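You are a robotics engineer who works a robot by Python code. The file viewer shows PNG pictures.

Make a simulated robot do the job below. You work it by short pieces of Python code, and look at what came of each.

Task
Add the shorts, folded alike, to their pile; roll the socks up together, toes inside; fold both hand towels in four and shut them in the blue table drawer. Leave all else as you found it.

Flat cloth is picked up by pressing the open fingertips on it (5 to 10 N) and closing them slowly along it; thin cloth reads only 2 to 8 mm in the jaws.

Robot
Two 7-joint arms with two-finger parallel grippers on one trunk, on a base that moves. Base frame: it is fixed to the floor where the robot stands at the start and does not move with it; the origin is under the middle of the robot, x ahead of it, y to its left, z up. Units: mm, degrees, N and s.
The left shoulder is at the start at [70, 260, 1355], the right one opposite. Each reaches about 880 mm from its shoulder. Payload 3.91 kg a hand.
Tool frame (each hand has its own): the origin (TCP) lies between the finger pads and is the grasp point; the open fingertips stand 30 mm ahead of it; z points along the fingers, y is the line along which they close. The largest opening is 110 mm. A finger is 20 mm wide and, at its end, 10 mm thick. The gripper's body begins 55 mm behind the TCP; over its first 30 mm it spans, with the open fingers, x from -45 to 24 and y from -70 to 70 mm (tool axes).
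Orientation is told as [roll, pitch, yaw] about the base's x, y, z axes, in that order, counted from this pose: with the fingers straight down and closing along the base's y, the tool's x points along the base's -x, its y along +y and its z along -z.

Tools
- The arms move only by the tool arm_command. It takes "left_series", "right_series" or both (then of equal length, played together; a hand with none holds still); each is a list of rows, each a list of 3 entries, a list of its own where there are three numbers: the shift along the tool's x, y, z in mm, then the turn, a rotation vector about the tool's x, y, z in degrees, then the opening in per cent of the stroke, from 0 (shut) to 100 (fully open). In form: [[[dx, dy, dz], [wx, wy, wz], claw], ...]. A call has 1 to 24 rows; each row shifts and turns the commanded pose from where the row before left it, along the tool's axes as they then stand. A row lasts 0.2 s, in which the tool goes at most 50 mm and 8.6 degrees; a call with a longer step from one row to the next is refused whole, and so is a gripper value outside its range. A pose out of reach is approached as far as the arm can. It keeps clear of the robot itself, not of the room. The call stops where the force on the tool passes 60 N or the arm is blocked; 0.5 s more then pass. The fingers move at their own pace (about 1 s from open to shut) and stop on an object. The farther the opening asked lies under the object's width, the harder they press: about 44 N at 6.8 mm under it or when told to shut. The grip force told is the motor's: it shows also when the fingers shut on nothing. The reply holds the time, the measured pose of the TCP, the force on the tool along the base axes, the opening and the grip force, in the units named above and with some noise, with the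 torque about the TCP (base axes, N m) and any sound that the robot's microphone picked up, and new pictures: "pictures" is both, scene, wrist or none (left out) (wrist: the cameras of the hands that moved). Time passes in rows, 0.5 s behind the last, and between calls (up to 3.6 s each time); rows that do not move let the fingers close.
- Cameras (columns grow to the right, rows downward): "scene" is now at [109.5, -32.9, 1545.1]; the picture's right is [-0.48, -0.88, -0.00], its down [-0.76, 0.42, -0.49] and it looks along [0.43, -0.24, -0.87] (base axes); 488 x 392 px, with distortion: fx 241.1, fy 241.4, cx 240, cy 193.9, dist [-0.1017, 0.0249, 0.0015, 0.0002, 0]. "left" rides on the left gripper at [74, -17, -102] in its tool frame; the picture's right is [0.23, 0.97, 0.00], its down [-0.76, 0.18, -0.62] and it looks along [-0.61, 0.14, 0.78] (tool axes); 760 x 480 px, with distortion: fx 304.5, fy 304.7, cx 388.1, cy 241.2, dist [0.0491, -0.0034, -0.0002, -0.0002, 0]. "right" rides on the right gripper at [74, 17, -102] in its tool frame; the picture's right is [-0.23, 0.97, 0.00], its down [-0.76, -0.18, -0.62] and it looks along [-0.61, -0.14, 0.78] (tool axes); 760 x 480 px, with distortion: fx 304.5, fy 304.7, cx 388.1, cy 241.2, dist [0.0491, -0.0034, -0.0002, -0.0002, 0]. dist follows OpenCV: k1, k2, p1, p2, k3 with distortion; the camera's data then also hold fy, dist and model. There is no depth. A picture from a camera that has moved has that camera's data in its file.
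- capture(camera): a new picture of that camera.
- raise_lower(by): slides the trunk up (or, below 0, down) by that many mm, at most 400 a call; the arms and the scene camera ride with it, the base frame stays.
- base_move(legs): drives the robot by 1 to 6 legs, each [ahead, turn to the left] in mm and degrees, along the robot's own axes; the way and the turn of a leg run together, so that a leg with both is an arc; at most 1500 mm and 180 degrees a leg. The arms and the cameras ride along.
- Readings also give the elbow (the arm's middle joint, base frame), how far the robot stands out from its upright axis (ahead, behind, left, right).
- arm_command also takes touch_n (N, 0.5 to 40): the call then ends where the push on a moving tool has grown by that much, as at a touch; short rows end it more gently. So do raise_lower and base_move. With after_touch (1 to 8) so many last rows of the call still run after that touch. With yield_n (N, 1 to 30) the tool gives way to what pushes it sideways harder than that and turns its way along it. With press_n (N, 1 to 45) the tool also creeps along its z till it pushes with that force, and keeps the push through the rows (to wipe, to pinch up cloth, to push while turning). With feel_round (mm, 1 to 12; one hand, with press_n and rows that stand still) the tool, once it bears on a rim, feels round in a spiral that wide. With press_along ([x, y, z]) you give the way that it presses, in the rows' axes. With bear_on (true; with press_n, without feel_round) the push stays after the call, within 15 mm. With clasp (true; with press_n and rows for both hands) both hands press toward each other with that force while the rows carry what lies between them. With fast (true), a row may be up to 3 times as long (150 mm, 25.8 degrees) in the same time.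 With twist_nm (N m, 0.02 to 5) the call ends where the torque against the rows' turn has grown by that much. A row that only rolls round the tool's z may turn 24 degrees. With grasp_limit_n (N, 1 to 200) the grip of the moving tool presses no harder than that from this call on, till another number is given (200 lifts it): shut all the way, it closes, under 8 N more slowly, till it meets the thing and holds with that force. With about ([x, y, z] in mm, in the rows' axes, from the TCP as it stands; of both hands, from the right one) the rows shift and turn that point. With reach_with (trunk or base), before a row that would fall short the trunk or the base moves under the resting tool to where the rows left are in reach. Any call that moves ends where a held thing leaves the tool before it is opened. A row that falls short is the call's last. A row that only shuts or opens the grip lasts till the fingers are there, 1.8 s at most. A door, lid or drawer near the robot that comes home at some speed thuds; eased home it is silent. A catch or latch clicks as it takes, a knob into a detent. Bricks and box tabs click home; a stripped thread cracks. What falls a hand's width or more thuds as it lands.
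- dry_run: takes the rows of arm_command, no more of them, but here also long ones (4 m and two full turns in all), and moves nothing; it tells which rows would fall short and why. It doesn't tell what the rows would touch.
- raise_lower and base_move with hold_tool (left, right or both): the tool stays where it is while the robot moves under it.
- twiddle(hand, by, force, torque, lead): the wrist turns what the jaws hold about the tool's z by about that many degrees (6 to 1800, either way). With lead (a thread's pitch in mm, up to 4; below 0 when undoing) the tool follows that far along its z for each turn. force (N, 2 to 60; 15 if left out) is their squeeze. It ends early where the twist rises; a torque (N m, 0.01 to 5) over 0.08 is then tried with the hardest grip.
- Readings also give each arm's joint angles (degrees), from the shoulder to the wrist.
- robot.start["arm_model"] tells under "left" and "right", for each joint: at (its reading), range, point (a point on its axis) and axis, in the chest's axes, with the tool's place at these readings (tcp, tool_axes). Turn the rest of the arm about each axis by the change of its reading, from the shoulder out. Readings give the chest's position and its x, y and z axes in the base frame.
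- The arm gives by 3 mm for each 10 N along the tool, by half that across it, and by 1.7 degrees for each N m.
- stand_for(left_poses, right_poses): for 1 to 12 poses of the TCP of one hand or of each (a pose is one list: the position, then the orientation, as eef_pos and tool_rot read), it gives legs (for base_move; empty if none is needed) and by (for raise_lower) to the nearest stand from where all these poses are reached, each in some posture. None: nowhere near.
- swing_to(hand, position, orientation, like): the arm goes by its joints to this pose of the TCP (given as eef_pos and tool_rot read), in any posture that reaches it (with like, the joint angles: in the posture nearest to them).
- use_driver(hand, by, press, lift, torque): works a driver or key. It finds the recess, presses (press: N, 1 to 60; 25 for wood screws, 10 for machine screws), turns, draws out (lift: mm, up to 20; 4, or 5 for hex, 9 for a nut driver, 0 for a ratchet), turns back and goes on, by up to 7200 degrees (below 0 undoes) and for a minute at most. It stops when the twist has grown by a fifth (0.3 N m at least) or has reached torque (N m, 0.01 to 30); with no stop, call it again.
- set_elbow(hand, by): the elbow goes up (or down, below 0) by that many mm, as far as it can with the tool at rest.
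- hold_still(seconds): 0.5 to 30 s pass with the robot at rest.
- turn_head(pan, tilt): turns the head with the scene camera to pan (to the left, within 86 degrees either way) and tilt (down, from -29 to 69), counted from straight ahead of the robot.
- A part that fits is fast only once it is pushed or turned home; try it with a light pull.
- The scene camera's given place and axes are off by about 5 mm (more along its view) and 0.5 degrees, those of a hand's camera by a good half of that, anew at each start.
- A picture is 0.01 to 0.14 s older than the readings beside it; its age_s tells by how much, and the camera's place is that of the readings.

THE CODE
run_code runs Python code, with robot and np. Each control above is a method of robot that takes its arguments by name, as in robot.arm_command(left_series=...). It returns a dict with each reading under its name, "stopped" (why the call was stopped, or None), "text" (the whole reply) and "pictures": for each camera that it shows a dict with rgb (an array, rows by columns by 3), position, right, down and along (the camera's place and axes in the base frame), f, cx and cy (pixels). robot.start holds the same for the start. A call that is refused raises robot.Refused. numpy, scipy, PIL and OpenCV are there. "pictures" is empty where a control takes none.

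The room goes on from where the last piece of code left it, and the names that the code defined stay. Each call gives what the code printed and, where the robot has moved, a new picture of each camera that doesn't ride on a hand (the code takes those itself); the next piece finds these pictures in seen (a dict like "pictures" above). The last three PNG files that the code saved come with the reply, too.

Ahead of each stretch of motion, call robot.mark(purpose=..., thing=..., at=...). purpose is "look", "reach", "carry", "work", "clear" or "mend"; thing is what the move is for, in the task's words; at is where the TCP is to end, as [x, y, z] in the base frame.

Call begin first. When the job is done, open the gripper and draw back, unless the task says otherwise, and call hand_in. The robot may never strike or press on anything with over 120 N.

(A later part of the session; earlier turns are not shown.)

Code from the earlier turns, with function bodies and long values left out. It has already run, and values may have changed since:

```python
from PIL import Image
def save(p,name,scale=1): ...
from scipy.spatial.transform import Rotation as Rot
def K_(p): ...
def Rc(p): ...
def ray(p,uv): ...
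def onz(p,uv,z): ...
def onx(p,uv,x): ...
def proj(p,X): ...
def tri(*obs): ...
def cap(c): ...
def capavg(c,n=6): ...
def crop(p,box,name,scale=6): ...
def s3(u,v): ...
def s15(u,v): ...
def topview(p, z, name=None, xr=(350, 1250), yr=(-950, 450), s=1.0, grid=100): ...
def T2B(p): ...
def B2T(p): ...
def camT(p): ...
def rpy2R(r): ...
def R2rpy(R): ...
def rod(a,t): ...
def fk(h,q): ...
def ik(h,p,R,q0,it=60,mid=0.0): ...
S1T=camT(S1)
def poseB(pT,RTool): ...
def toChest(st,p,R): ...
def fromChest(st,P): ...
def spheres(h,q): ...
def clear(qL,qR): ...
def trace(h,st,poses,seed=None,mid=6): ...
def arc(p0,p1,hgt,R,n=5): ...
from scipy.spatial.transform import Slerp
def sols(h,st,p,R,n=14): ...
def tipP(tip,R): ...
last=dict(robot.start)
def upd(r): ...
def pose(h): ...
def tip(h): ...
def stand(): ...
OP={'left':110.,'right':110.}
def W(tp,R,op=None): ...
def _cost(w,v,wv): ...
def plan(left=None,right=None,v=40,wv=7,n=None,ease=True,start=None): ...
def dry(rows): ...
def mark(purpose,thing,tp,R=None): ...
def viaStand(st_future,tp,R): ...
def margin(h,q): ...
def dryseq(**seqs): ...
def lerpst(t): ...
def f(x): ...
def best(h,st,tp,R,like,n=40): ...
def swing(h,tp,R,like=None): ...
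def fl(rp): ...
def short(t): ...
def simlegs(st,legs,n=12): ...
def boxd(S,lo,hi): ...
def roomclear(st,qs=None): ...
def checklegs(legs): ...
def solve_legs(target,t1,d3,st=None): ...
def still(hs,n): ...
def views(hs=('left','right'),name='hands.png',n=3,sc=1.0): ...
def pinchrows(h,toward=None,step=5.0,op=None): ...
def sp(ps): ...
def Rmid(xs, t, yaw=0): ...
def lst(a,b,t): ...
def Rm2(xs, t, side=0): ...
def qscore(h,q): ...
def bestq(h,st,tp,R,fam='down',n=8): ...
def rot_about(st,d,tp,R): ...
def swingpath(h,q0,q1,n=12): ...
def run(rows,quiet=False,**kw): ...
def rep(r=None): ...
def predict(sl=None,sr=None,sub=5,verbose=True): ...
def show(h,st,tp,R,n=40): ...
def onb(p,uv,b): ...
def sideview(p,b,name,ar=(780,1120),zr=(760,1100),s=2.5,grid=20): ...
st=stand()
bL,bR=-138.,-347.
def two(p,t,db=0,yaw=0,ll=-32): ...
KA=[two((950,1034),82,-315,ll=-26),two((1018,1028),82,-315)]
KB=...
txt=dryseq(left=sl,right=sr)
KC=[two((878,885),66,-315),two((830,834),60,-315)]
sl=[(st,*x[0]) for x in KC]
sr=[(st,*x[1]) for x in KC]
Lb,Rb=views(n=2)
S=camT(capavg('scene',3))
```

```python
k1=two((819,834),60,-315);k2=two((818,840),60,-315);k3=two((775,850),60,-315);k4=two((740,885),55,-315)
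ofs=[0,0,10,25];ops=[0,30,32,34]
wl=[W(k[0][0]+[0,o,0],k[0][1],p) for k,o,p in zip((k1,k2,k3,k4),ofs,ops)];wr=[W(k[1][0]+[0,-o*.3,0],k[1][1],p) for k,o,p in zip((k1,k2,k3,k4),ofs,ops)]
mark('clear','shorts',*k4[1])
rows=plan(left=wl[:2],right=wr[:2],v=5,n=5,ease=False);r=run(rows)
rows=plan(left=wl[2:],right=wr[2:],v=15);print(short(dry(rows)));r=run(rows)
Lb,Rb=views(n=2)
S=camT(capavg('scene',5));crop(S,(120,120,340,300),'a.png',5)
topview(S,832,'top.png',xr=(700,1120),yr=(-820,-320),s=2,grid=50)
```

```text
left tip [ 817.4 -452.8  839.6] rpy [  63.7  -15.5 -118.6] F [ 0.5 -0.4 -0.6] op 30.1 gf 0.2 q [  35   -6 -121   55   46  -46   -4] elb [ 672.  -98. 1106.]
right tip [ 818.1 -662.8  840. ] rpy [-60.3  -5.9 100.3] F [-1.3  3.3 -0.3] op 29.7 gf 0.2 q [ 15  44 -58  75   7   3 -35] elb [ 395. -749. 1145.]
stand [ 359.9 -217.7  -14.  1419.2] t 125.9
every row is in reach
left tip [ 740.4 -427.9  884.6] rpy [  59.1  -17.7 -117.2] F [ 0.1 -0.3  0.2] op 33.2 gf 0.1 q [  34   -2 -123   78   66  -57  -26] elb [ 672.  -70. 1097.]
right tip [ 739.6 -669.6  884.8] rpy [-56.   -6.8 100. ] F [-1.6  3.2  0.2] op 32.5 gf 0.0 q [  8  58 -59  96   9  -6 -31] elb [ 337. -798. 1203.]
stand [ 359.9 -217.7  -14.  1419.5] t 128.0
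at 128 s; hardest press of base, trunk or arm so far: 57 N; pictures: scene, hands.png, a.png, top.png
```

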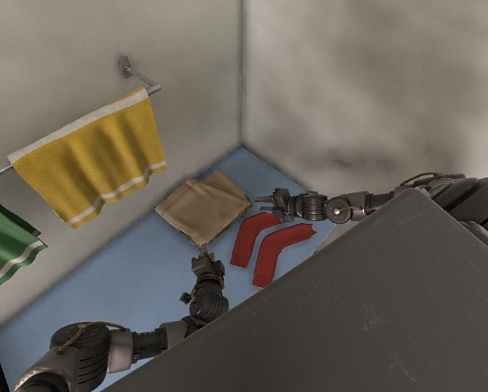

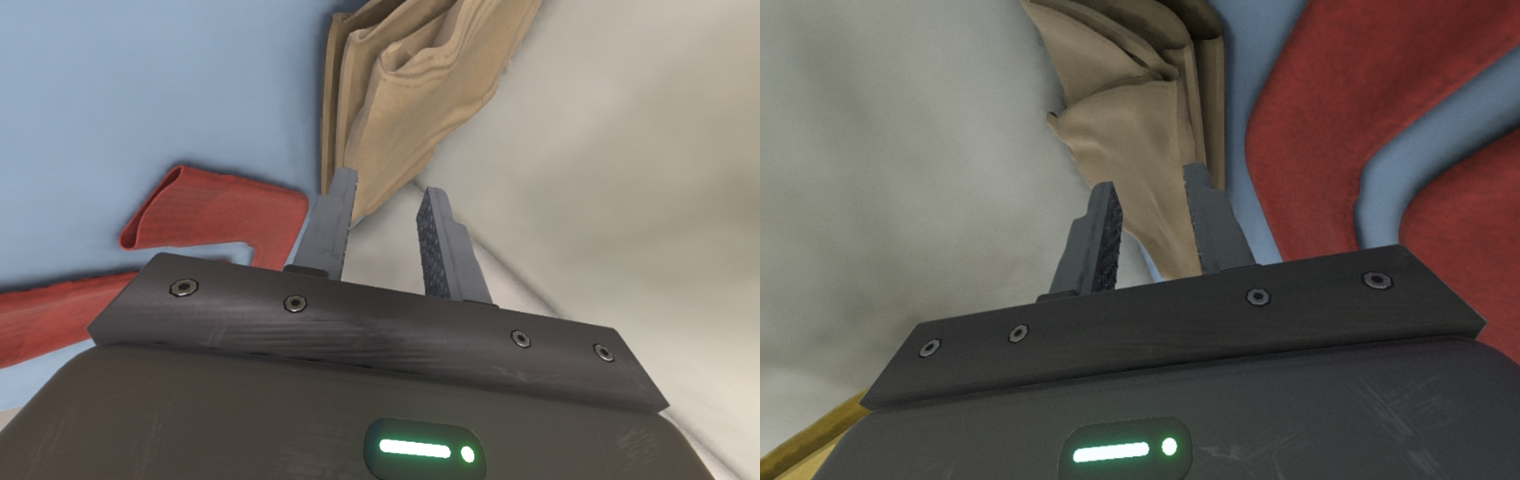

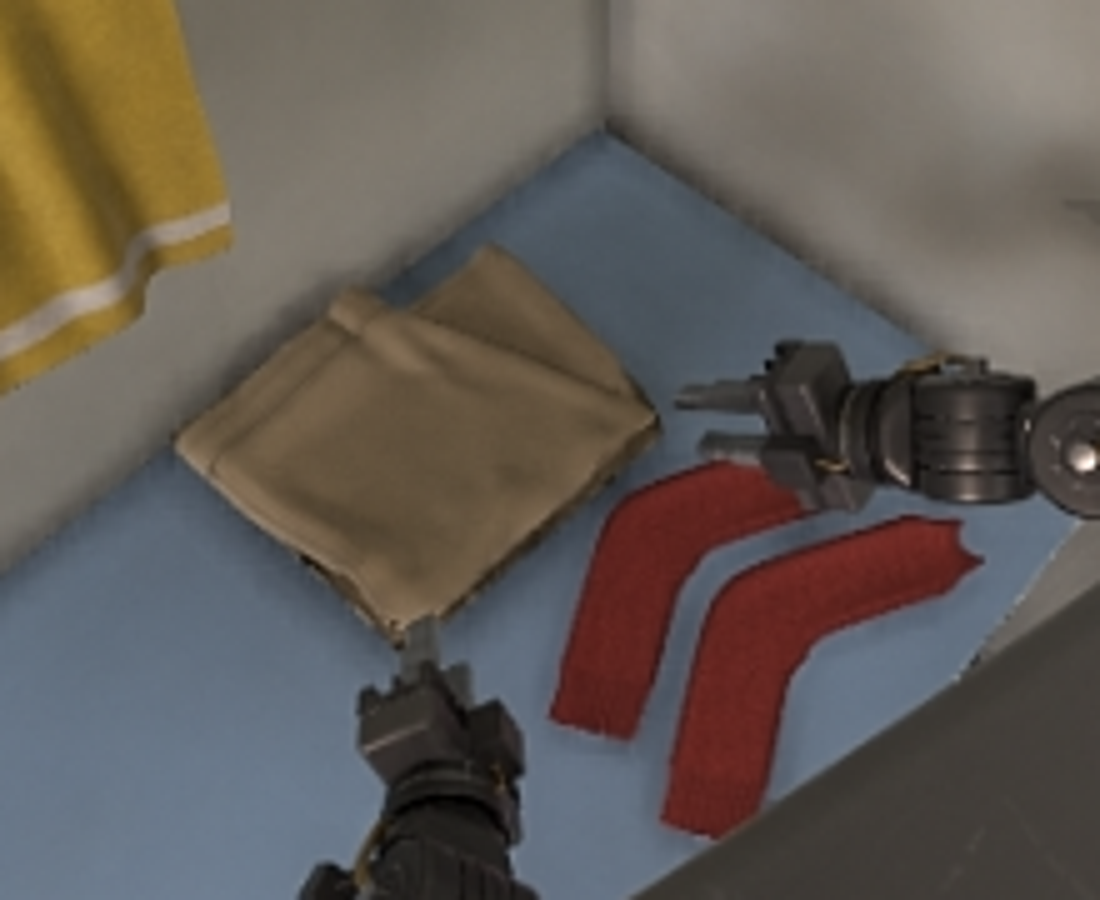

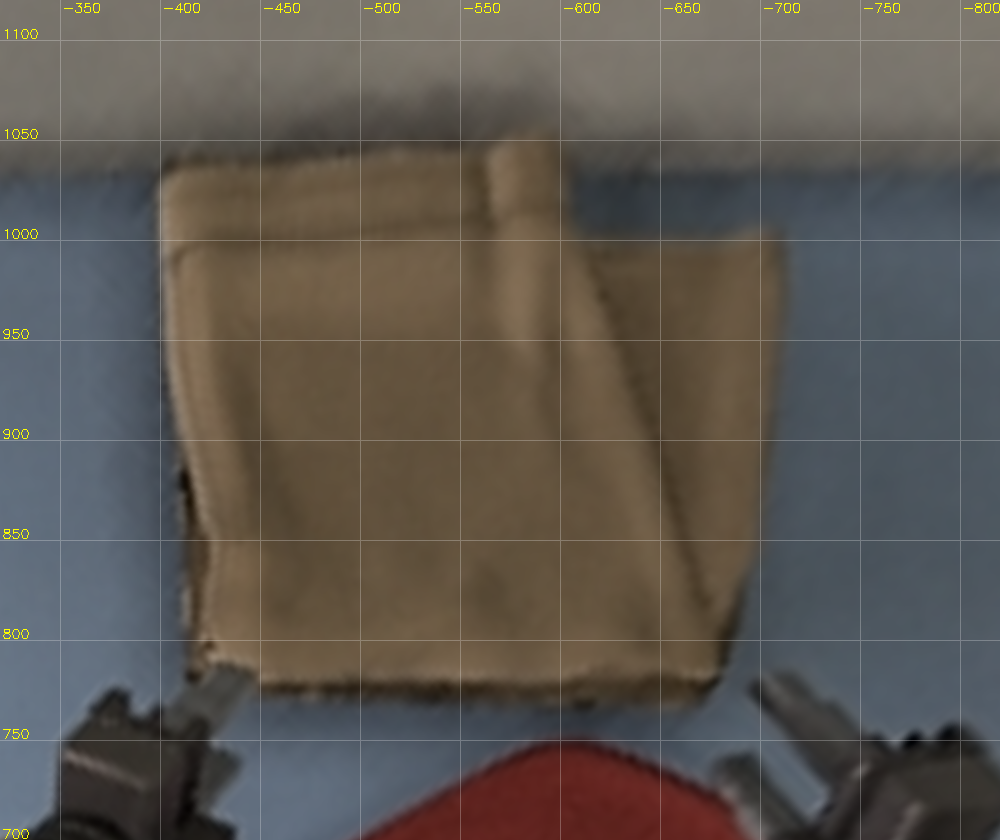

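```python
a=topview(S,785,xr=(480,800),yr=(-840,-420),s=1.8,grid=20);b=topview(S1T,785,xr=(480,800),yr=(-840,-420),s=1.8,grid=20)
Image.fromarray(np.hstack([a,b])).save('top.png')
a=topview(Lb,785,xr=(480,800),yr=(-840,-420),s=1.8,grid=20);b=topview(Rb,785,xr=(480,800),yr=(-840,-420),s=1.8,grid=20)
Image.fromarray(np.hstack([a,b])).save('a.png')
```

```text
at 128 s; hardest press of base, trunk or arm so far: 57 N; pictures: top.png, a.png
```

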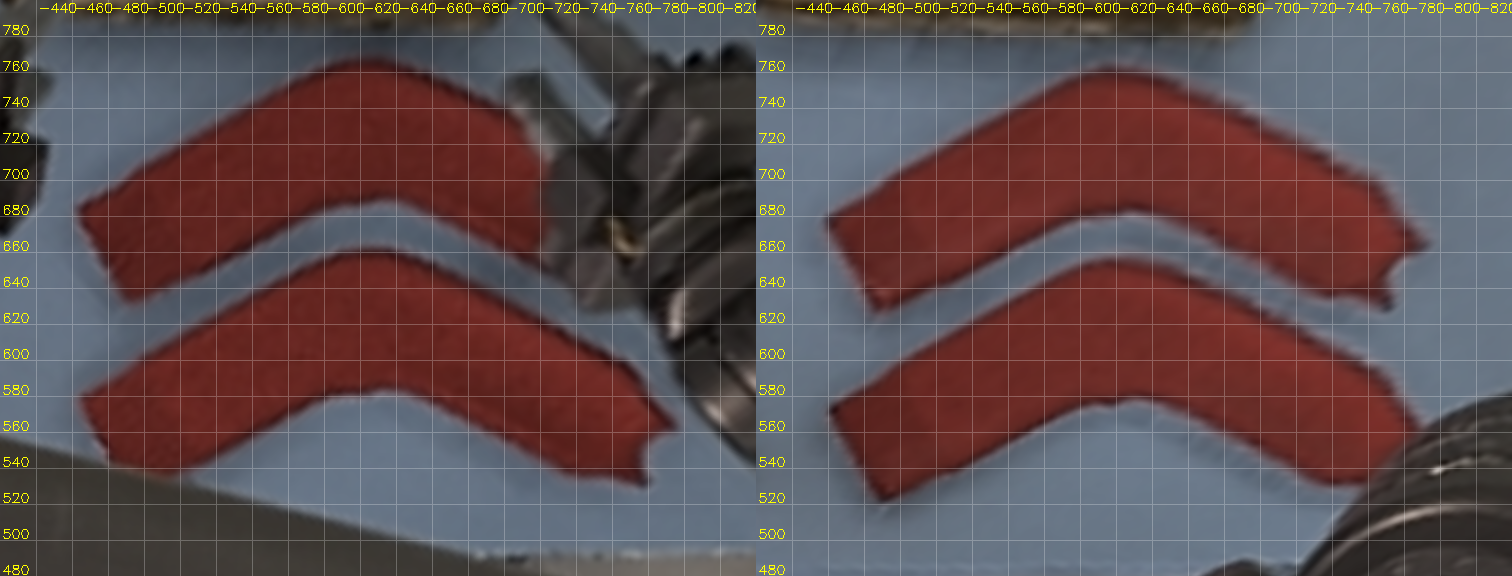

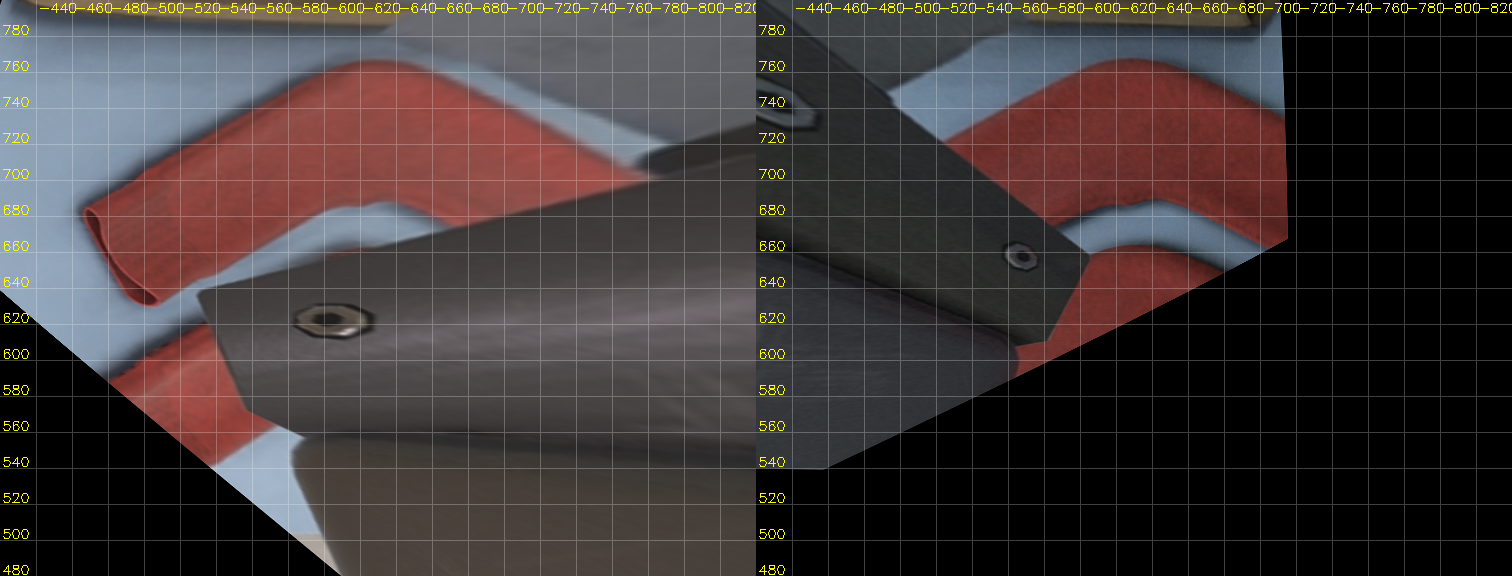

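```python
def Rclose(dirang,lean=0,tilt=0,xs=1):
    # closing along horizontal direction dirang (deg); tool x = xs*(left of that direction); fingers lean toward +left by lean, and toward dirang by tilt
    return Rot.from_euler('z',dirang,degrees=True).as_matrix()@Rm2(xs,tilt,lean)
def uv_(ang): return np.array([np.cos(np.radians(ang)),np.sin(np.radians(ang)),0])
cuffF=np.array([658,-478,783.]);toeF=np.array([654,-787,783.]);aL=-62;aR=-116;D=np.array([-104,0,0.])
st=stand()
for pe in(-32,-40):
  for ln,lr in((-18,10),(-28,15)):
    ST=(st[0],st[1],pe,st[3]);d=pe-st[2]
    RL=Rclose(aL,ln,0,1);RR=Rclose(aR,lr,0,-1)
    pL=cuffF+23*uv_(aL);pR=toeF-23*uv_(aR);qL_=cuffF+51*uv_(aL);qR_=toeF-51*uv_(aR)
    up=np.array([0,0,1.])
    sl=[(ST,*rot_about(st,d,tip('left'),pose('left')[1])),(ST,pL+60*up,RL),(ST,pL,RL),(ST,qL_+60*up,RL),(ST,qL_+D+60*up,RL),(ST,qL_+D,RL),(ST,pL+D,RL)]
    sr=[(ST,*rot_about(st,d,tip('right'),pose('right')[1])),(ST,pR+60*up,RR),(ST,pR,RR),(ST,qR_+60*up,RR),(ST,qR_+D+60*up,RR),(ST,qR_+D,RR),(ST,pR+D+60*up,RR)]
    print(pe,ln,lr,RL[:,2].round(2),RR[:,2].round(2));predict(sl,sr);print(short(dryseq(left=sl,right=sr)))
```

```text
-32 -18 10 [-0.27 -0.15 -0.95] [ 0.16 -0.08 -0.98]
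1 e 0 {'towel': 147, 'wallR': 65, 'wall': 309, 'arms': 223, 'counter': 346} ([34, -2, -122, 78, 65, -57, -26], [701, -173, 1097]) ([8, 58, -59, 95, 9, -5, -31], [158, -762, 1203])
2 e 0 {'towel': 70, 'wallR': 74, 'wall': 231, 'arms': 128, 'counter': 368} ([39, -5, -56, 56, -76, -43, 5], [735, -217, 1138]) ([29, 23, -22, 68, -70, -59, 76], [372, -696, 1125])
3 e 0 {'towel': 73, 'wallR': 77, 'wall': 233, 'arms': 128, 'counter': 470} ([38, -8, -60, 42, -62, -37, -10], [719, -227, 1136]) ([28, 23, -29, 58, -51, -52, 63], [374, -688, 1119])
4 e 0 {'towel': 60, 'wallR': 87, 'wall': 222, 'arms': 79, 'counter': 477} ([42, -9, -56, 46, -72, -41, -1], [734, -244, 1158]) ([28, 21, -22, 70, -70, -62, 78], [381, -682, 1117])
5 e 0 {'towel': 79, 'wallR': 92, 'wall': 240, 'arms': 79, 'counter': 477} ([34, -12, -59, 58, -73, -49, 10], [684, -238, 1126]) ([15, 29, -14, 87, -81, -60, 88], [287, -684, 1102])
6 e 0 {'towel': 158, 'wallR': 94, 'wall': 318, 'arms': 79, 'counter': 476} ([33, -14, -64, 45, -57, -42, -4], [672, -243, 1124]) ([12, 28, -20, 79, -58, -56, 69], [277, -673, 1096])
7 e 0 {'towel': 176, 'wallR': 71, 'wall': 328, 'arms': 89, 'counter': 457} ([30, -10, -65, 54, -60, -46, 0], [672, -214, 1106]) ([14, 31, -13, 86, -79, -57, 83], [277, -693, 1109])
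every row is in reach
-32 -28 15 [-0.41 -0.22 -0.88] [ 0.23 -0.11 -0.97]
1 e 0 {'towel': 147, 'wallR': 65, 'wall': 309, 'arms': 223, 'counter': 346} ([34, -2, -122, 78, 65, -57, -26], [701, -173, 1097]) ([8, 58, -59, 95, 9, -5, -31], [158, -762, 1203])
2 e 0 {'towel': 51, 'wallR': 86, 'wall': 212, 'arms': 138, 'counter': 369} ([46, 0, -73, 57, -67, -17, 10], [776, -207, 1162]) ([25, 26, -24, 75, -62, -57, 74], [345, -697, 1118])
3 e 0 {'towel': 53, 'wallR': 86, 'wall': 213, 'arms': 137, 'counter': 475} ([44, -6, -78, 38, -59, -10, -2], [745, -233, 1157]) ([25, 25, -31, 64, -45, -49, 62], [349, -688, 1112])
4 e 0 {'towel': 42, 'wallR': 91, 'wall': 204, 'arms': 91, 'counter': 488} ([49, -5, -74, 45, -66, -13, 5], [768, -239, 1180]) ([24, 23, -24, 76, -62, -60, 75], [354, -682, 1110])
5 e 0 {'towel': 60, 'wallR': 106, 'wall': 221, 'arms': 90, 'counter': 478} ([41, -6, -75, 61, -64, -24, 16], [732, -227, 1144]) ([11, 32, -17, 93, -69, -57, 83], [256, -686, 1105])
6 e 0 {'towel': 120, 'wallR': 109, 'wall': 282, 'arms': 90, 'counter': 478} ([39, -10, -79, 44, -55, -18, 4], [705, -242, 1139]) ([9, 31, -24, 83, -48, -52, 66], [251, -675, 1098])
7 e 0 {'towel': 135, 'wallR': 85, 'wall': 297, 'arms': 101, 'counter': 461} ([36, -6, -79, 54, -56, -22, 8], [713, -212, 1122]) ([10, 34, -16, 91, -68, -54, 79], [246, -696, 1113])
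every row is in reach
-40 -18 10 [-0.27 -0.15 -0.95] [ 0.16 -0.08 -0.98]
1 e 0 {'towel': 144, 'wallR': 64, 'wall': 306, 'arms': 223, 'counter': 354} ([34, -2, -122, 78, 65, -57, -26], [704, -221, 1097]) ([8, 58, -59, 95, 9, -5, -31], [84, -728, 1203])
2 e 0 {'towel': 68, 'wallR': 82, 'wall': 230, 'arms': 128, 'counter': 399} ([37, 4, -56, 68, -77, -41, 16], [766, -218, 1127]) ([33, 14, -23, 59, -61, -63, 62], [371, -668, 1126])
3 e 0 {'towel': 70, 'wallR': 82, 'wall': 231, 'arms': 128, 'counter': 470} ([35, 2, -60, 55, -64, -37, 1], [751, -221, 1119]) ([34, 13, -32, 48, -45, -53, 51], [379, -663, 1126])
4 e 0 {'towel': 57, 'wallR': 87, 'wall': 219, 'arms': 79, 'counter': 475} ([40, 1, -56, 60, -75, -39, 11], [766, -242, 1140]) ([32, 11, -23, 61, -61, -66, 63], [378, -654, 1120])
5 e 0 {'towel': 76, 'wallR': 96, 'wall': 238, 'arms': 79, 'counter': 485} ([33, -4, -59, 68, -75, -48, 21], [714, -245, 1114]) ([20, 18, -12, 79, -79, -68, 74], [293, -643, 1090])
6 e 0 {'towel': 136, 'wallR': 100, 'wall': 298, 'arms': 79, 'counter': 482} ([32, -5, -64, 56, -60, -43, 6], [703, -244, 1109]) ([19, 20, -23, 71, -54, -60, 58], [278, -644, 1088])
7 e 0 {'towel': 145, 'wallR': 75, 'wall': 307, 'arms': 89, 'counter': 461} ([29, -2, -64, 64, -61, -45, 9], [703, -218, 1095]) ([21, 20, -11, 78, -78, -66, 71], [284, -656, 1096])
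every row is in reach
-40 -28 15 [-0.41 -0.22 -0.88] [ 0.23 -0.11 -0.97]
1 e 0 {'towel': 144, 'wallR': 64, 'wall': 306, 'arms': 223, 'counter': 354} ([34, -2, -122, 78, 65, -57, -26], [704, -221, 1097]) ([8, 58, -59, 95, 9, -5, -31], [84, -728, 1203])
2 e 0 {'towel': 33, 'wallR': 86, 'wall': 195, 'arms': 138, 'counter': 409} ([45, 11, -74, 70, -64, -17, 19], [815, -206, 1157]) ([30, 16, -25, 66, -56, -60, 61], [345, -667, 1116])
3 e 0 {'towel': 38, 'wallR': 86, 'wall': 200, 'arms': 138, 'counter': 475} ([42, 7, -78, 55, -56, -12, 8], [789, -220, 1143]) ([31, 15, -34, 55, -41, -50, 51], [353, -662, 1115])
4 e 0 {'towel': 39, 'wallR': 91, 'wall': 201, 'arms': 91, 'counter': 484} ([47, 7, -75, 61, -63, -14, 15], [809, -232, 1168]) ([29, 14, -26, 68, -55, -63, 62], [352, -653, 1109])
5 e 0 {'towel': 46, 'wallR': 111, 'wall': 208, 'arms': 90, 'counter': 488} ([41, 3, -76, 72, -62, -24, 25], [770, -234, 1138]) ([17, 22, -17, 85, -69, -63, 71], [261, -646, 1088])
6 e 0 {'towel': 83, 'wallR': 111, 'wall': 245, 'arms': 91, 'counter': 487} ([39, 0, -80, 58, -53, -19, 14], [745, -241, 1127]) ([16, 23, -26, 76, -47, -56, 56], [253, -644, 1087])
7 e 0 {'towel': 98, 'wallR': 86, 'wall': 260, 'arms': 101, 'counter': 467} ([36, 3, -80, 65, -53, -23, 16], [750, -216, 1116]) ([17, 24, -15, 83, -69, -60, 68], [253, -658, 1095])
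every row is in reach
at 128 s; hardest press of base, trunk or arm so far: 57 N; pictures: scene
```

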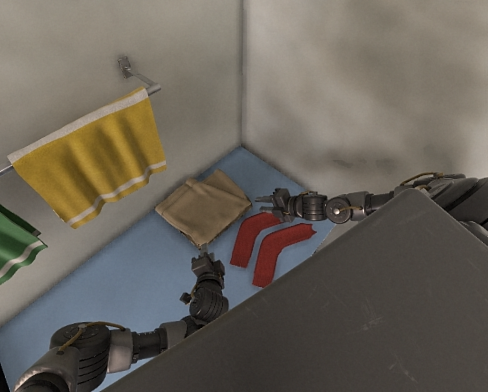

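```python
RL=Rclose(aL,-17,0,1);RR=Rclose(aR,12,0,-1)
pL=cuffF+23*uv_(aL);pR=toeF-25*uv_(aR)
mark('reach','socks',pL+40*up,RL)
r=upd(robot.base_move(legs=[[0,-31]]));rep(r)
r=upd(robot.turn_head(pan=-3,tilt=58))
S4=camT(capavg('scene',5))
st=stand()
wl=[W((tip('left')+pL)/2*[1,1,0]+[0,0,880],Slerp([0,1],Rot.from_matrix([pose('left')[1],RL]))(0.6).as_matrix(),45),W(pL-40*RL[:,2],RL,56)]
wr=[W((tip('right')+pR)/2*[1,1,0]+[0,0,880],Slerp([0,1],Rot.from_matrix([pose('right')[1],RR]))(0.6).as_matrix(),45),W(pR-40*RR[:,2],RR,56)]
predict([(st,w[0],w[1]) for w in wl],[(st,w[0],w[1]) for w in wr])
rows=plan(left=wl,right=wr,v=35,wv=7);print(len(rows['left']),short(dry(rows)))
```

```text
left tip [ 576.1 -595.5  884.6] rpy [  59.1  -17.7 -148.7] F [ 0.3 -0.1 -0.2] op 33.2 gf 0.0 q [  34   -2 -123   78   66  -57  -26] elb [ 703. -255. 1097.]
right tip [ 449.7 -801.   884.5] rpy [-56.   -6.8  68.6] F [ 0.3  3.4 -0.1] op 32.5 gf 0.1 q [  8  58 -59  96   9  -6 -31] elb [  38. -701. 1202.]
stand [ 361.9 -219.   -45.3 1419.5] t 130.1
1 e 0 {'towel': 72, 'wallR': 87, 'wall': 234, 'arms': 144, 'counter': 414} ([23, 11, -60, 96, -44, -62, 7], [744, -170, 1080]) ([22, 37, -45, 97, -36, -53, 34], [175, -698, 1135])
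2 e 0 {'towel': 64, 'wallR': 89, 'wall': 220, 'arms': 127, 'counter': 418} ([30, 8, -46, 70, -77, -47, 11], [764, -212, 1104]) ([35, 11, -32, 55, -51, -58, 55], [355, -656, 1127])
16 every row is in reach
at 131 s; hardest press of base, trunk or arm so far: 57 N; pictures: scene
```

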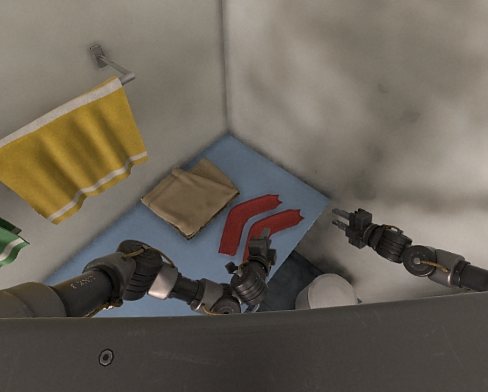

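```python
mark('reach','socks',pL-40*RL[:,2],RL)
r=run(rows)
Lb,Rb=views()
a=topview(Lb,784,xr=(500,740),yr=(-620,-420),s=3,grid=20);b=topview(Rb,784,xr=(500,740),yr=(-850,-650),s=3,grid=20)
Image.fromarray(np.hstack([a,b])).save('top.png')
```

```text
left tip [ 678.8 -493.6  821. ] rpy [ 1.000e-01 -1.700e+01 -1.521e+02] F [ 0.4 -0.4  0.4] op 56.0 gf 0.1 q [ 32   9 -51  71 -76 -44  14] elb [ 774. -214. 1110.]
right tip [ 657.9 -760.5  822.4] rpy [ -0.  -12.2 -25.8] F [-0.1  0.4  0. ] op 56.7 gf 0.1 q [ 34  10 -31  55 -50 -59  53] elb [ 354. -653. 1125.]
stand [ 361.9 -219.   -45.2 1419.7] t 136.0
at 136 s; hardest press of base, trunk or arm so far: 57 N; pictures: scene, hands.png, top.png
```

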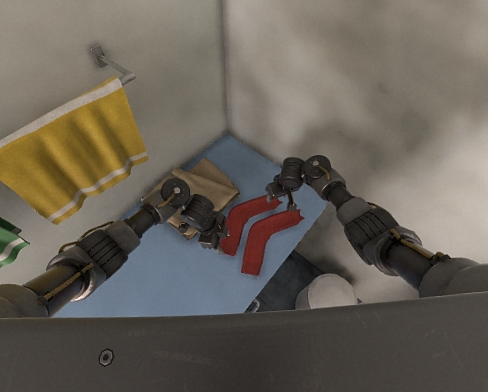

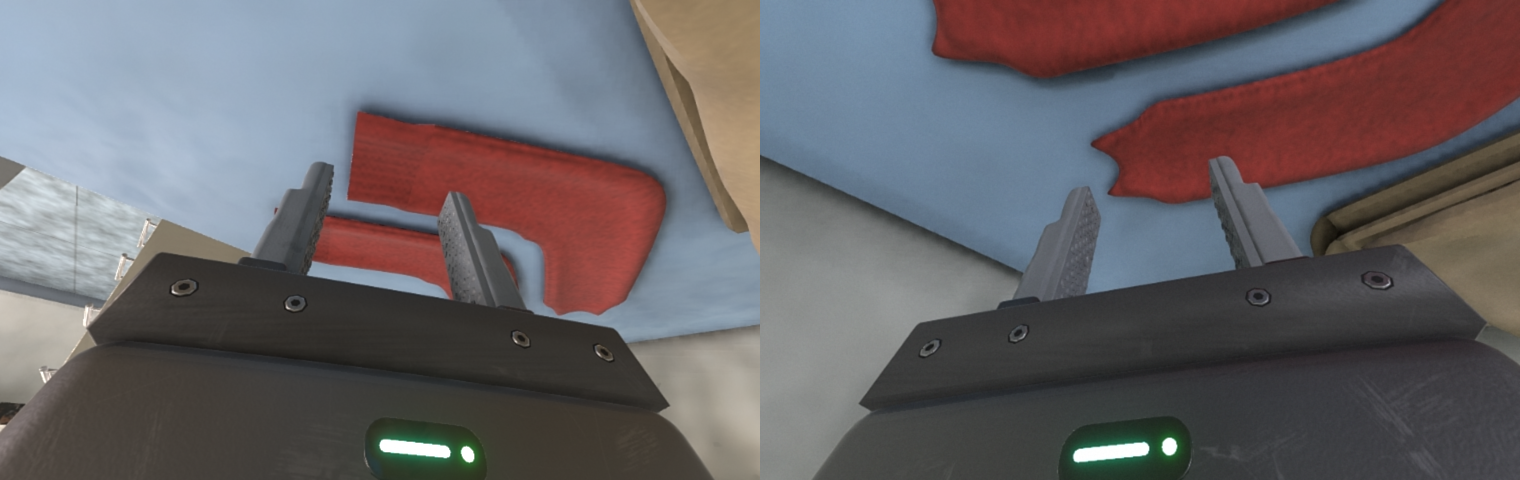

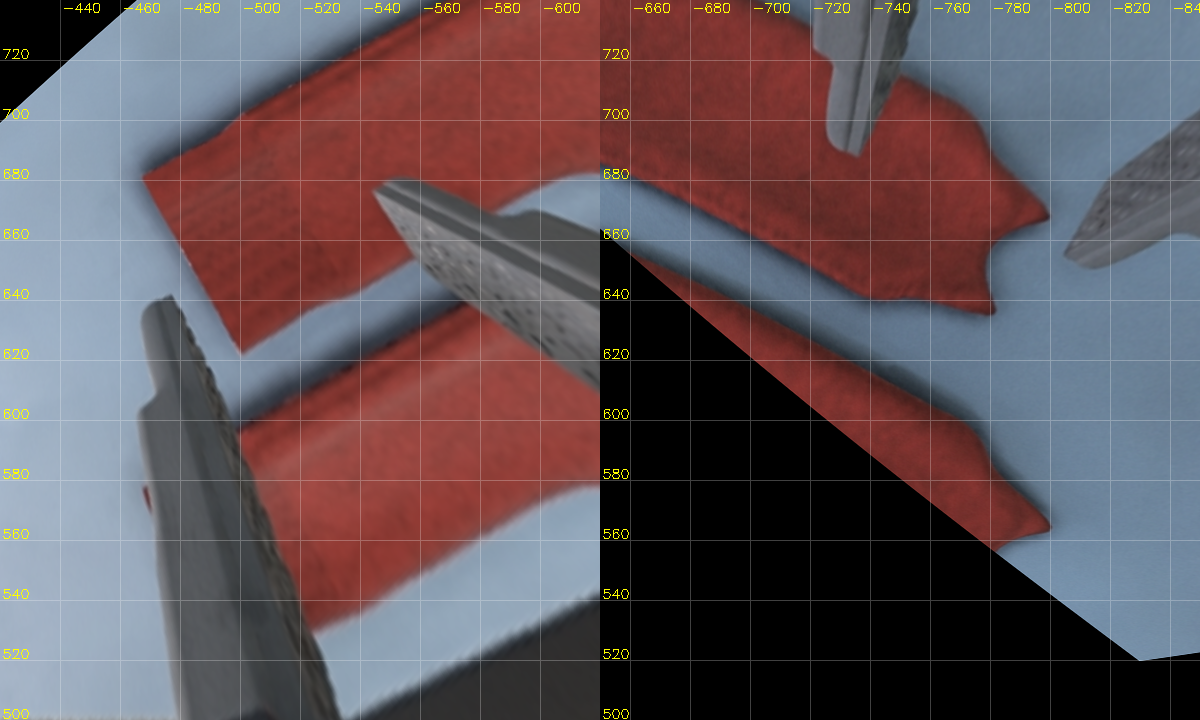

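```python
cuffF=np.array([654,-482,783.]);toeF=np.array([652,-785,783.])
pL=cuffF+23*uv_(aL)-4*uv_(aL+90);pR=toeF-24*uv_(aR)
mark('reach','socks',pL,RL)
r=run(plan(left=W(pL-7*RL[:,2],RL,56),right=W(pR-7*RR[:,2],RR,56),v=12))
if not r['stopped']:
    mark('work','socks',pL+28*uv_(aL),RL)
    rows={'left':still(['left'],6)['left']+pinchrows('left',uv_(aL),step=5.6),'right':still(['right'],6)['right']+pinchrows('right',-uv_(aR),step=5.6)}
    r=run(rows,press_n=7)
Lb,Rb=views()
```

```text
left tip [ 662.9 -503.8  789. ] rpy [ 1.000e-01 -1.700e+01 -1.521e+02] F [ 0.3 -0.1  0.2] op 56.0 gf 0.1 q [ 31   7 -54  64 -67 -43   6] elb [ 758. -224. 1106.]
right tip [ 661.4 -762.7  789.6] rpy [  0.  -12.1 -26.3] F [-0.4  0.5 -0.1] op 56.7 gf 0.0 q [ 36   8 -35  46 -41 -53  47] elb [ 367. -649. 1129.]
stand [ 361.9 -219.   -45.2 1419.7] t 137.4
   left_mean force : [-0.67, 1.03, 7.07]
   right_mean force : [-1.24, -1.21, 7.22]
left tip [ 673.7 -528.8  784.5] rpy [  -0.2  -17.2 -152.1] F [-0.7  0.8  6.1] op 3.5 gf 44.1 q [ 35   3 -54  54 -64 -39   1] elb [ 756. -254. 1119.]
right tip [ 675.2 -738.9  784.1] rpy [ -0.1 -12.2 -26.3] F [-2.3 -0.4  9.4] op 3.8 gf 6.8 q [ 35   6 -37  46 -38 -53  47] elb [ 377. -637. 1126.]
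stand [ 361.9 -219.   -45.2 1419.6] t 141.1
at 143 s; hardest press of base, trunk or arm so far: 57 N; pictures: scene, hands.png
```

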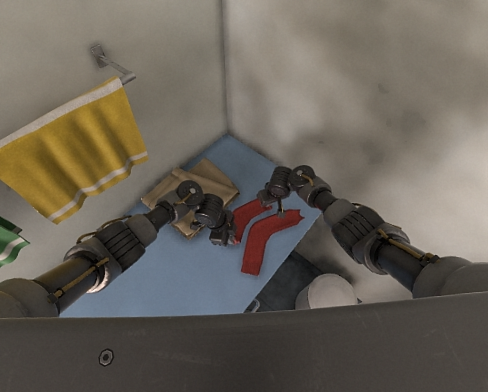

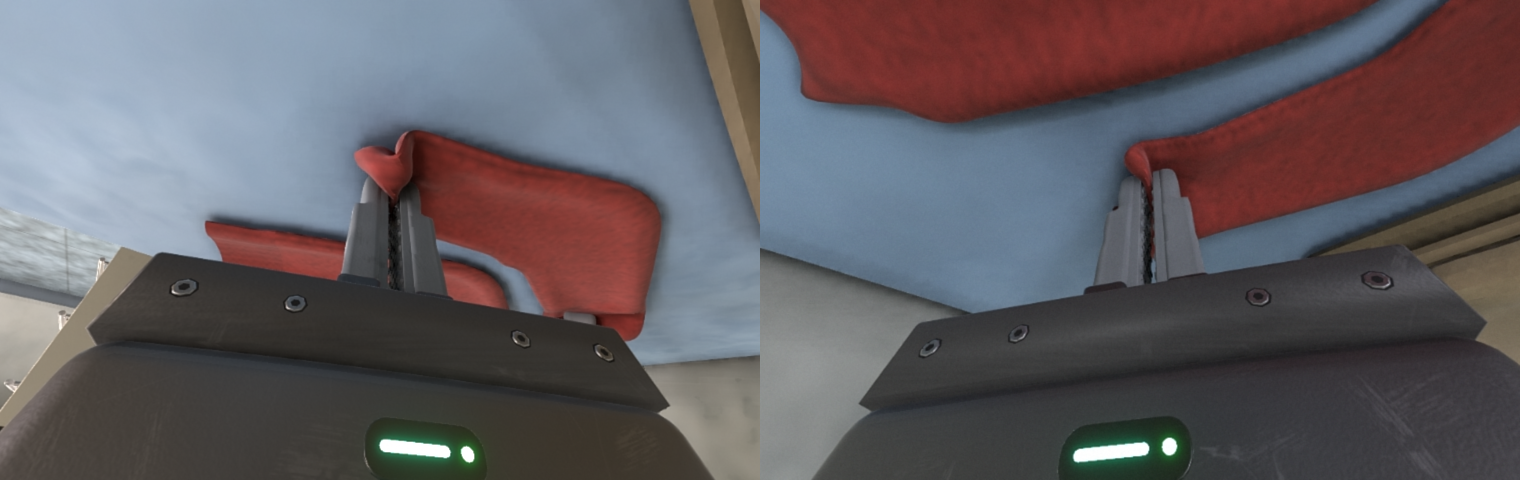

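```python
tl,tr=tip('left'),tip('right')
def arcw(t0,R): return [W(t0+[-8,0,45],R,0),W(t0+[-52,0,66],R,0),W(t0+[-98,0,45],R,0),W(t0+[-104,0,13],R,0)]
wl,wr=arcw(tl,RL),arcw(tr,RR)
predict([(st,w[0],w[1]) for w in wl],[(st,w[0],w[1]) for w in wr])
rows=plan(left=wl,right=wr,v=16);txt=dry(rows);print(short(txt))
if 'every' in txt:
    mark('carry','socks',wl[-1][0],RL)
    r=run(rows)
    Lb,Rb=views()
    S=camT(capavg('scene',4));topview(S,790,'top.png',xr=(460,760),yr=(-860,-420),s=2,grid=20)
```

```text
1 e 0 {'towel': 75, 'wallR': 111, 'wall': 233, 'arms': 68, 'counter': 495} ([35, 4, -51, 65, -75, -44, 13], [762, -249, 1120]) ([33, 8, -29, 59, -51, -63, 55], [358, -641, 1117])
2 e 0 {'towel': 82, 'wallR': 111, 'wall': 243, 'arms': 68, 'counter': 495} ([33, 2, -52, 71, -80, -49, 23], [743, -254, 1113]) ([27, 11, -20, 71, -66, -69, 63], [323, -634, 1100])
3 e 0 {'towel': 110, 'wallR': 111, 'wall': 272, 'arms': 68, 'counter': 492} ([30, -1, -55, 70, -74, -51, 20], [716, -253, 1101]) ([22, 15, -20, 76, -65, -66, 62], [279, -630, 1088])
4 e 0 {'towel': 134, 'wallR': 111, 'wall': 296, 'arms': 68, 'counter': 488} ([29, -1, -58, 65, -64, -49, 12], [709, -250, 1097]) ([21, 17, -25, 72, -54, -61, 56], [268, -632, 1088])
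every row is in reach
left tip [ 570.1 -529.2  794.6] rpy [   0.2  -16.8 -151.8] F [ 0.5 -0.2  0.1] op 3.5 gf 43.9 q [ 34   0 -69  65 -62 -42  20] elb [ 729. -262. 1112.]
right tip [ 571.2 -739.1  792.9] rpy [  0.3 -11.6 -25.8] F [-0.   0.3 -0.1] op 3.8 gf 6.6 q [ 22  16 -26  70 -53 -61  54] elb [ 269. -632. 1089.]
stand [ 361.9 -219.   -45.2 1420. ] t 148.6
at 152 s; hardest press of base, trunk or arm so far: 57 N; pictures: scene, hands.png, top.png
```

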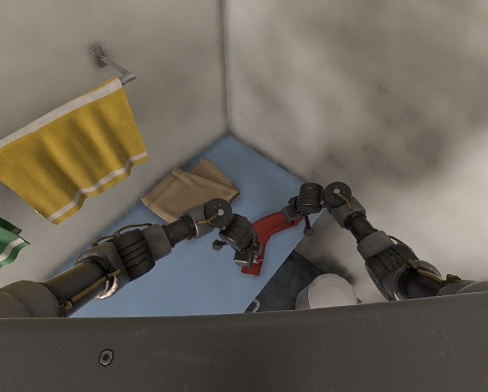

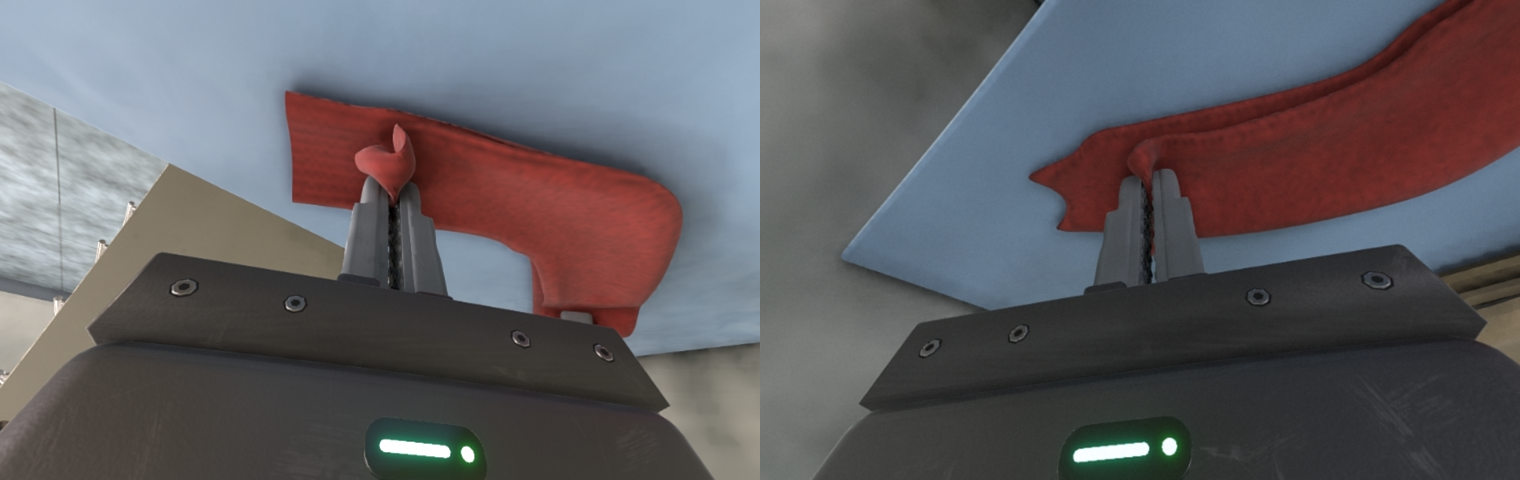

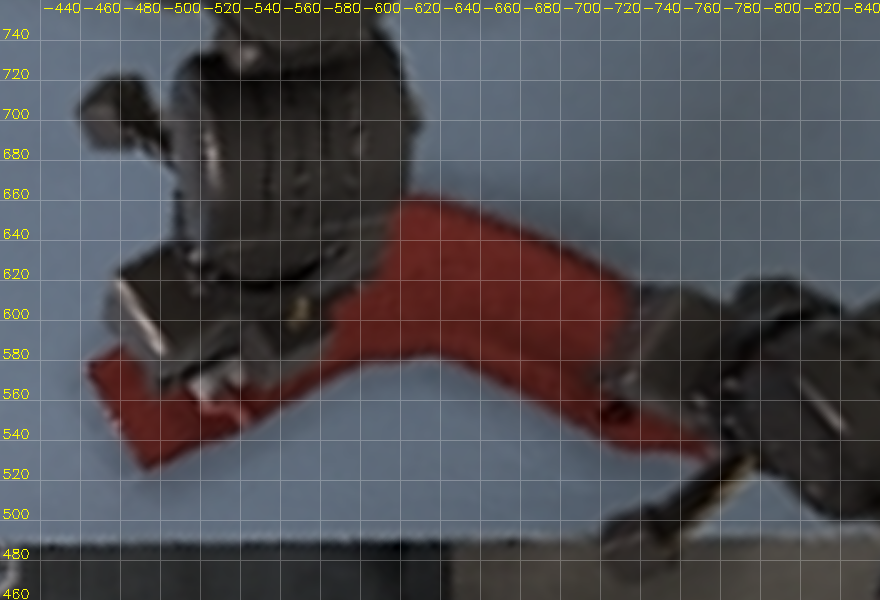

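```python
tl,tr=tip('left'),tip('right')
mark('clear','socks',tr+26*uv_(aR),RR)
rows=plan(left=W(tl-29*uv_(aL)+[0,0,0],RL,61),right=W(tr+27*uv_(aR)+[0,0,2],RR,58),n=6,ease=False)
r=run(rows)
Lb,Rb=views()
```

```text
left tip [ 555.8 -503.8  795. ] rpy [-1.000e-01 -1.690e+01 -1.521e+02] F [ 0.6 -0.2  0.4] op 61.2 gf 0.0 q [ 31   2 -69  72 -63 -44  23] elb [ 730. -241. 1101.]
right tip [ 558.9 -763.4  795. ] rpy [  0.1 -11.9 -26.1] F [-0.1  0.5  0.2] op 57.7 gf 0.0 q [ 22  18 -24  69 -54 -59  53] elb [ 263. -643. 1094.]
stand [ 361.9 -219.   -45.2 1420. ] t 153.7
at 154 s; hardest press of base, trunk or arm so far: 57 N; pictures: scene, hands.png
```

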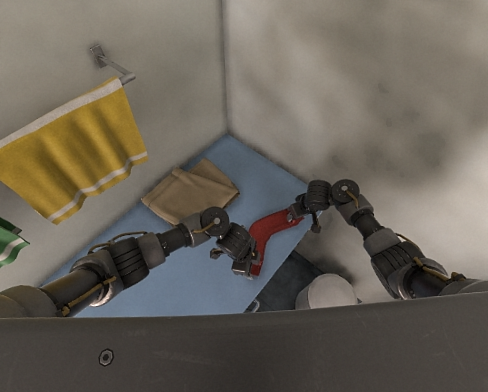

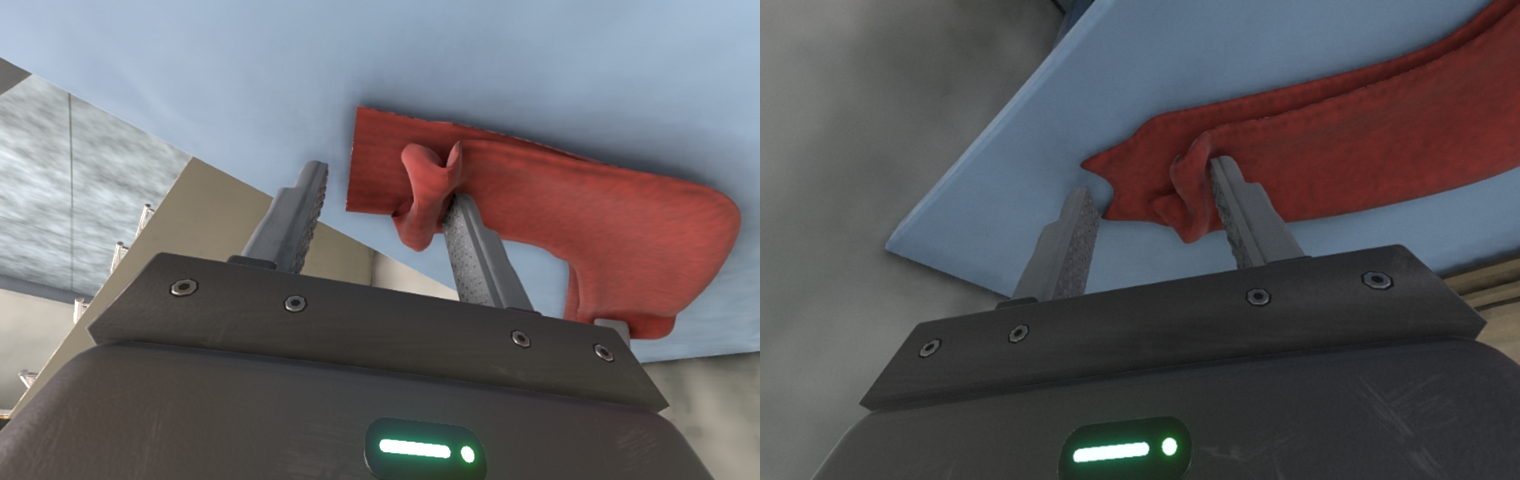

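```python
def run(rows,quiet=False,**kw):
    N=len(next(iter(rows.values())));k=int(np.ceil(N/24));m=int(np.ceil(N/k))
    if any(x in kw for x in('press_n','yield_n')):
        for h in rows:
            q=last[h+'_joint angles'];assert q[1]>(-2 if q[0]>25 else 3),('elbow near chest',h,q)
    for i in range(0,N,m):
        r=upd(robot.arm_command(**{h+'_series':rows[h][i:i+m] for h in rows},**kw))
        for h in rows:
            OP[h]=rows[h][min(N,i+m)-1][2]*1.1
            if r['stopped'] and last[h+'_grasp_force']<3: OP[h]=float(last[h+'_opening'])
        if r['stopped']: break
    rep(r)
    return r
RL4=Rclose(aL,-17,4,1)
mark('reach','socks',tip('left')-[0,0,8],RL4)
r=run(plan(left=W(tip('left')+[1,-1,-4],RL4,61),right=[W(tip('right')+[-4,-4,45],RR,58),W(tip('right')+[-30,0,75],RR,58)],v=22))
mark('work','socks',tip('left')+30*uv_(aL),RL4)
rows={'left':still(['left'],5)['left']+pinchrows('left',uv_(aL),step=6)}
r=run(rows,press_n=8)
Lb,Rb=views()
```

```text
left tip [ 557.4 -504.8  790.9] rpy [   4.1  -17.2 -153.3] F [0.3 0.  0.5] op 61.2 gf 0.1 q [ 30   5 -71  75 -57 -46  19] elb [ 735. -226. 1095.]
right tip [ 529.2 -762.6  870.7] rpy [ -0.1 -12.3 -26.1] F [-0.   0.5 -0.3] op 57.7 gf 0.0 q [ 27  28 -31  85 -80 -54  88] elb [ 237. -694. 1128.]
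stand [ 361.9 -219.   -45.2 1419.4] t 155.2
   left_mean force : [-0.52, 1.36, 7.08]
   right_mean force : [-0.29, 0.29, -0.27]
left tip [ 568.9 -533.9  785.3] rpy [   4.1  -17.3 -153.3] F [0.5 1.9 8.3] op 8.4 gf 6.3 q [ 32   1 -71  67 -55 -42  15] elb [ 730. -251. 1105.]
right tip [ 529.1 -762.2  870.9] rpy [ -0.1 -12.3 -26. ] F [-0.1  0.3 -0.3] op 57.7 gf 0.1 q [ 28  28 -31  85 -80 -54  88] elb [ 237. -694. 1128.]
stand [ 361.9 -219.   -45.2 1419.5] t 159.0
at 159 s; hardest press of base, trunk or arm so far: 57 N; pictures: scene, hands.png
```

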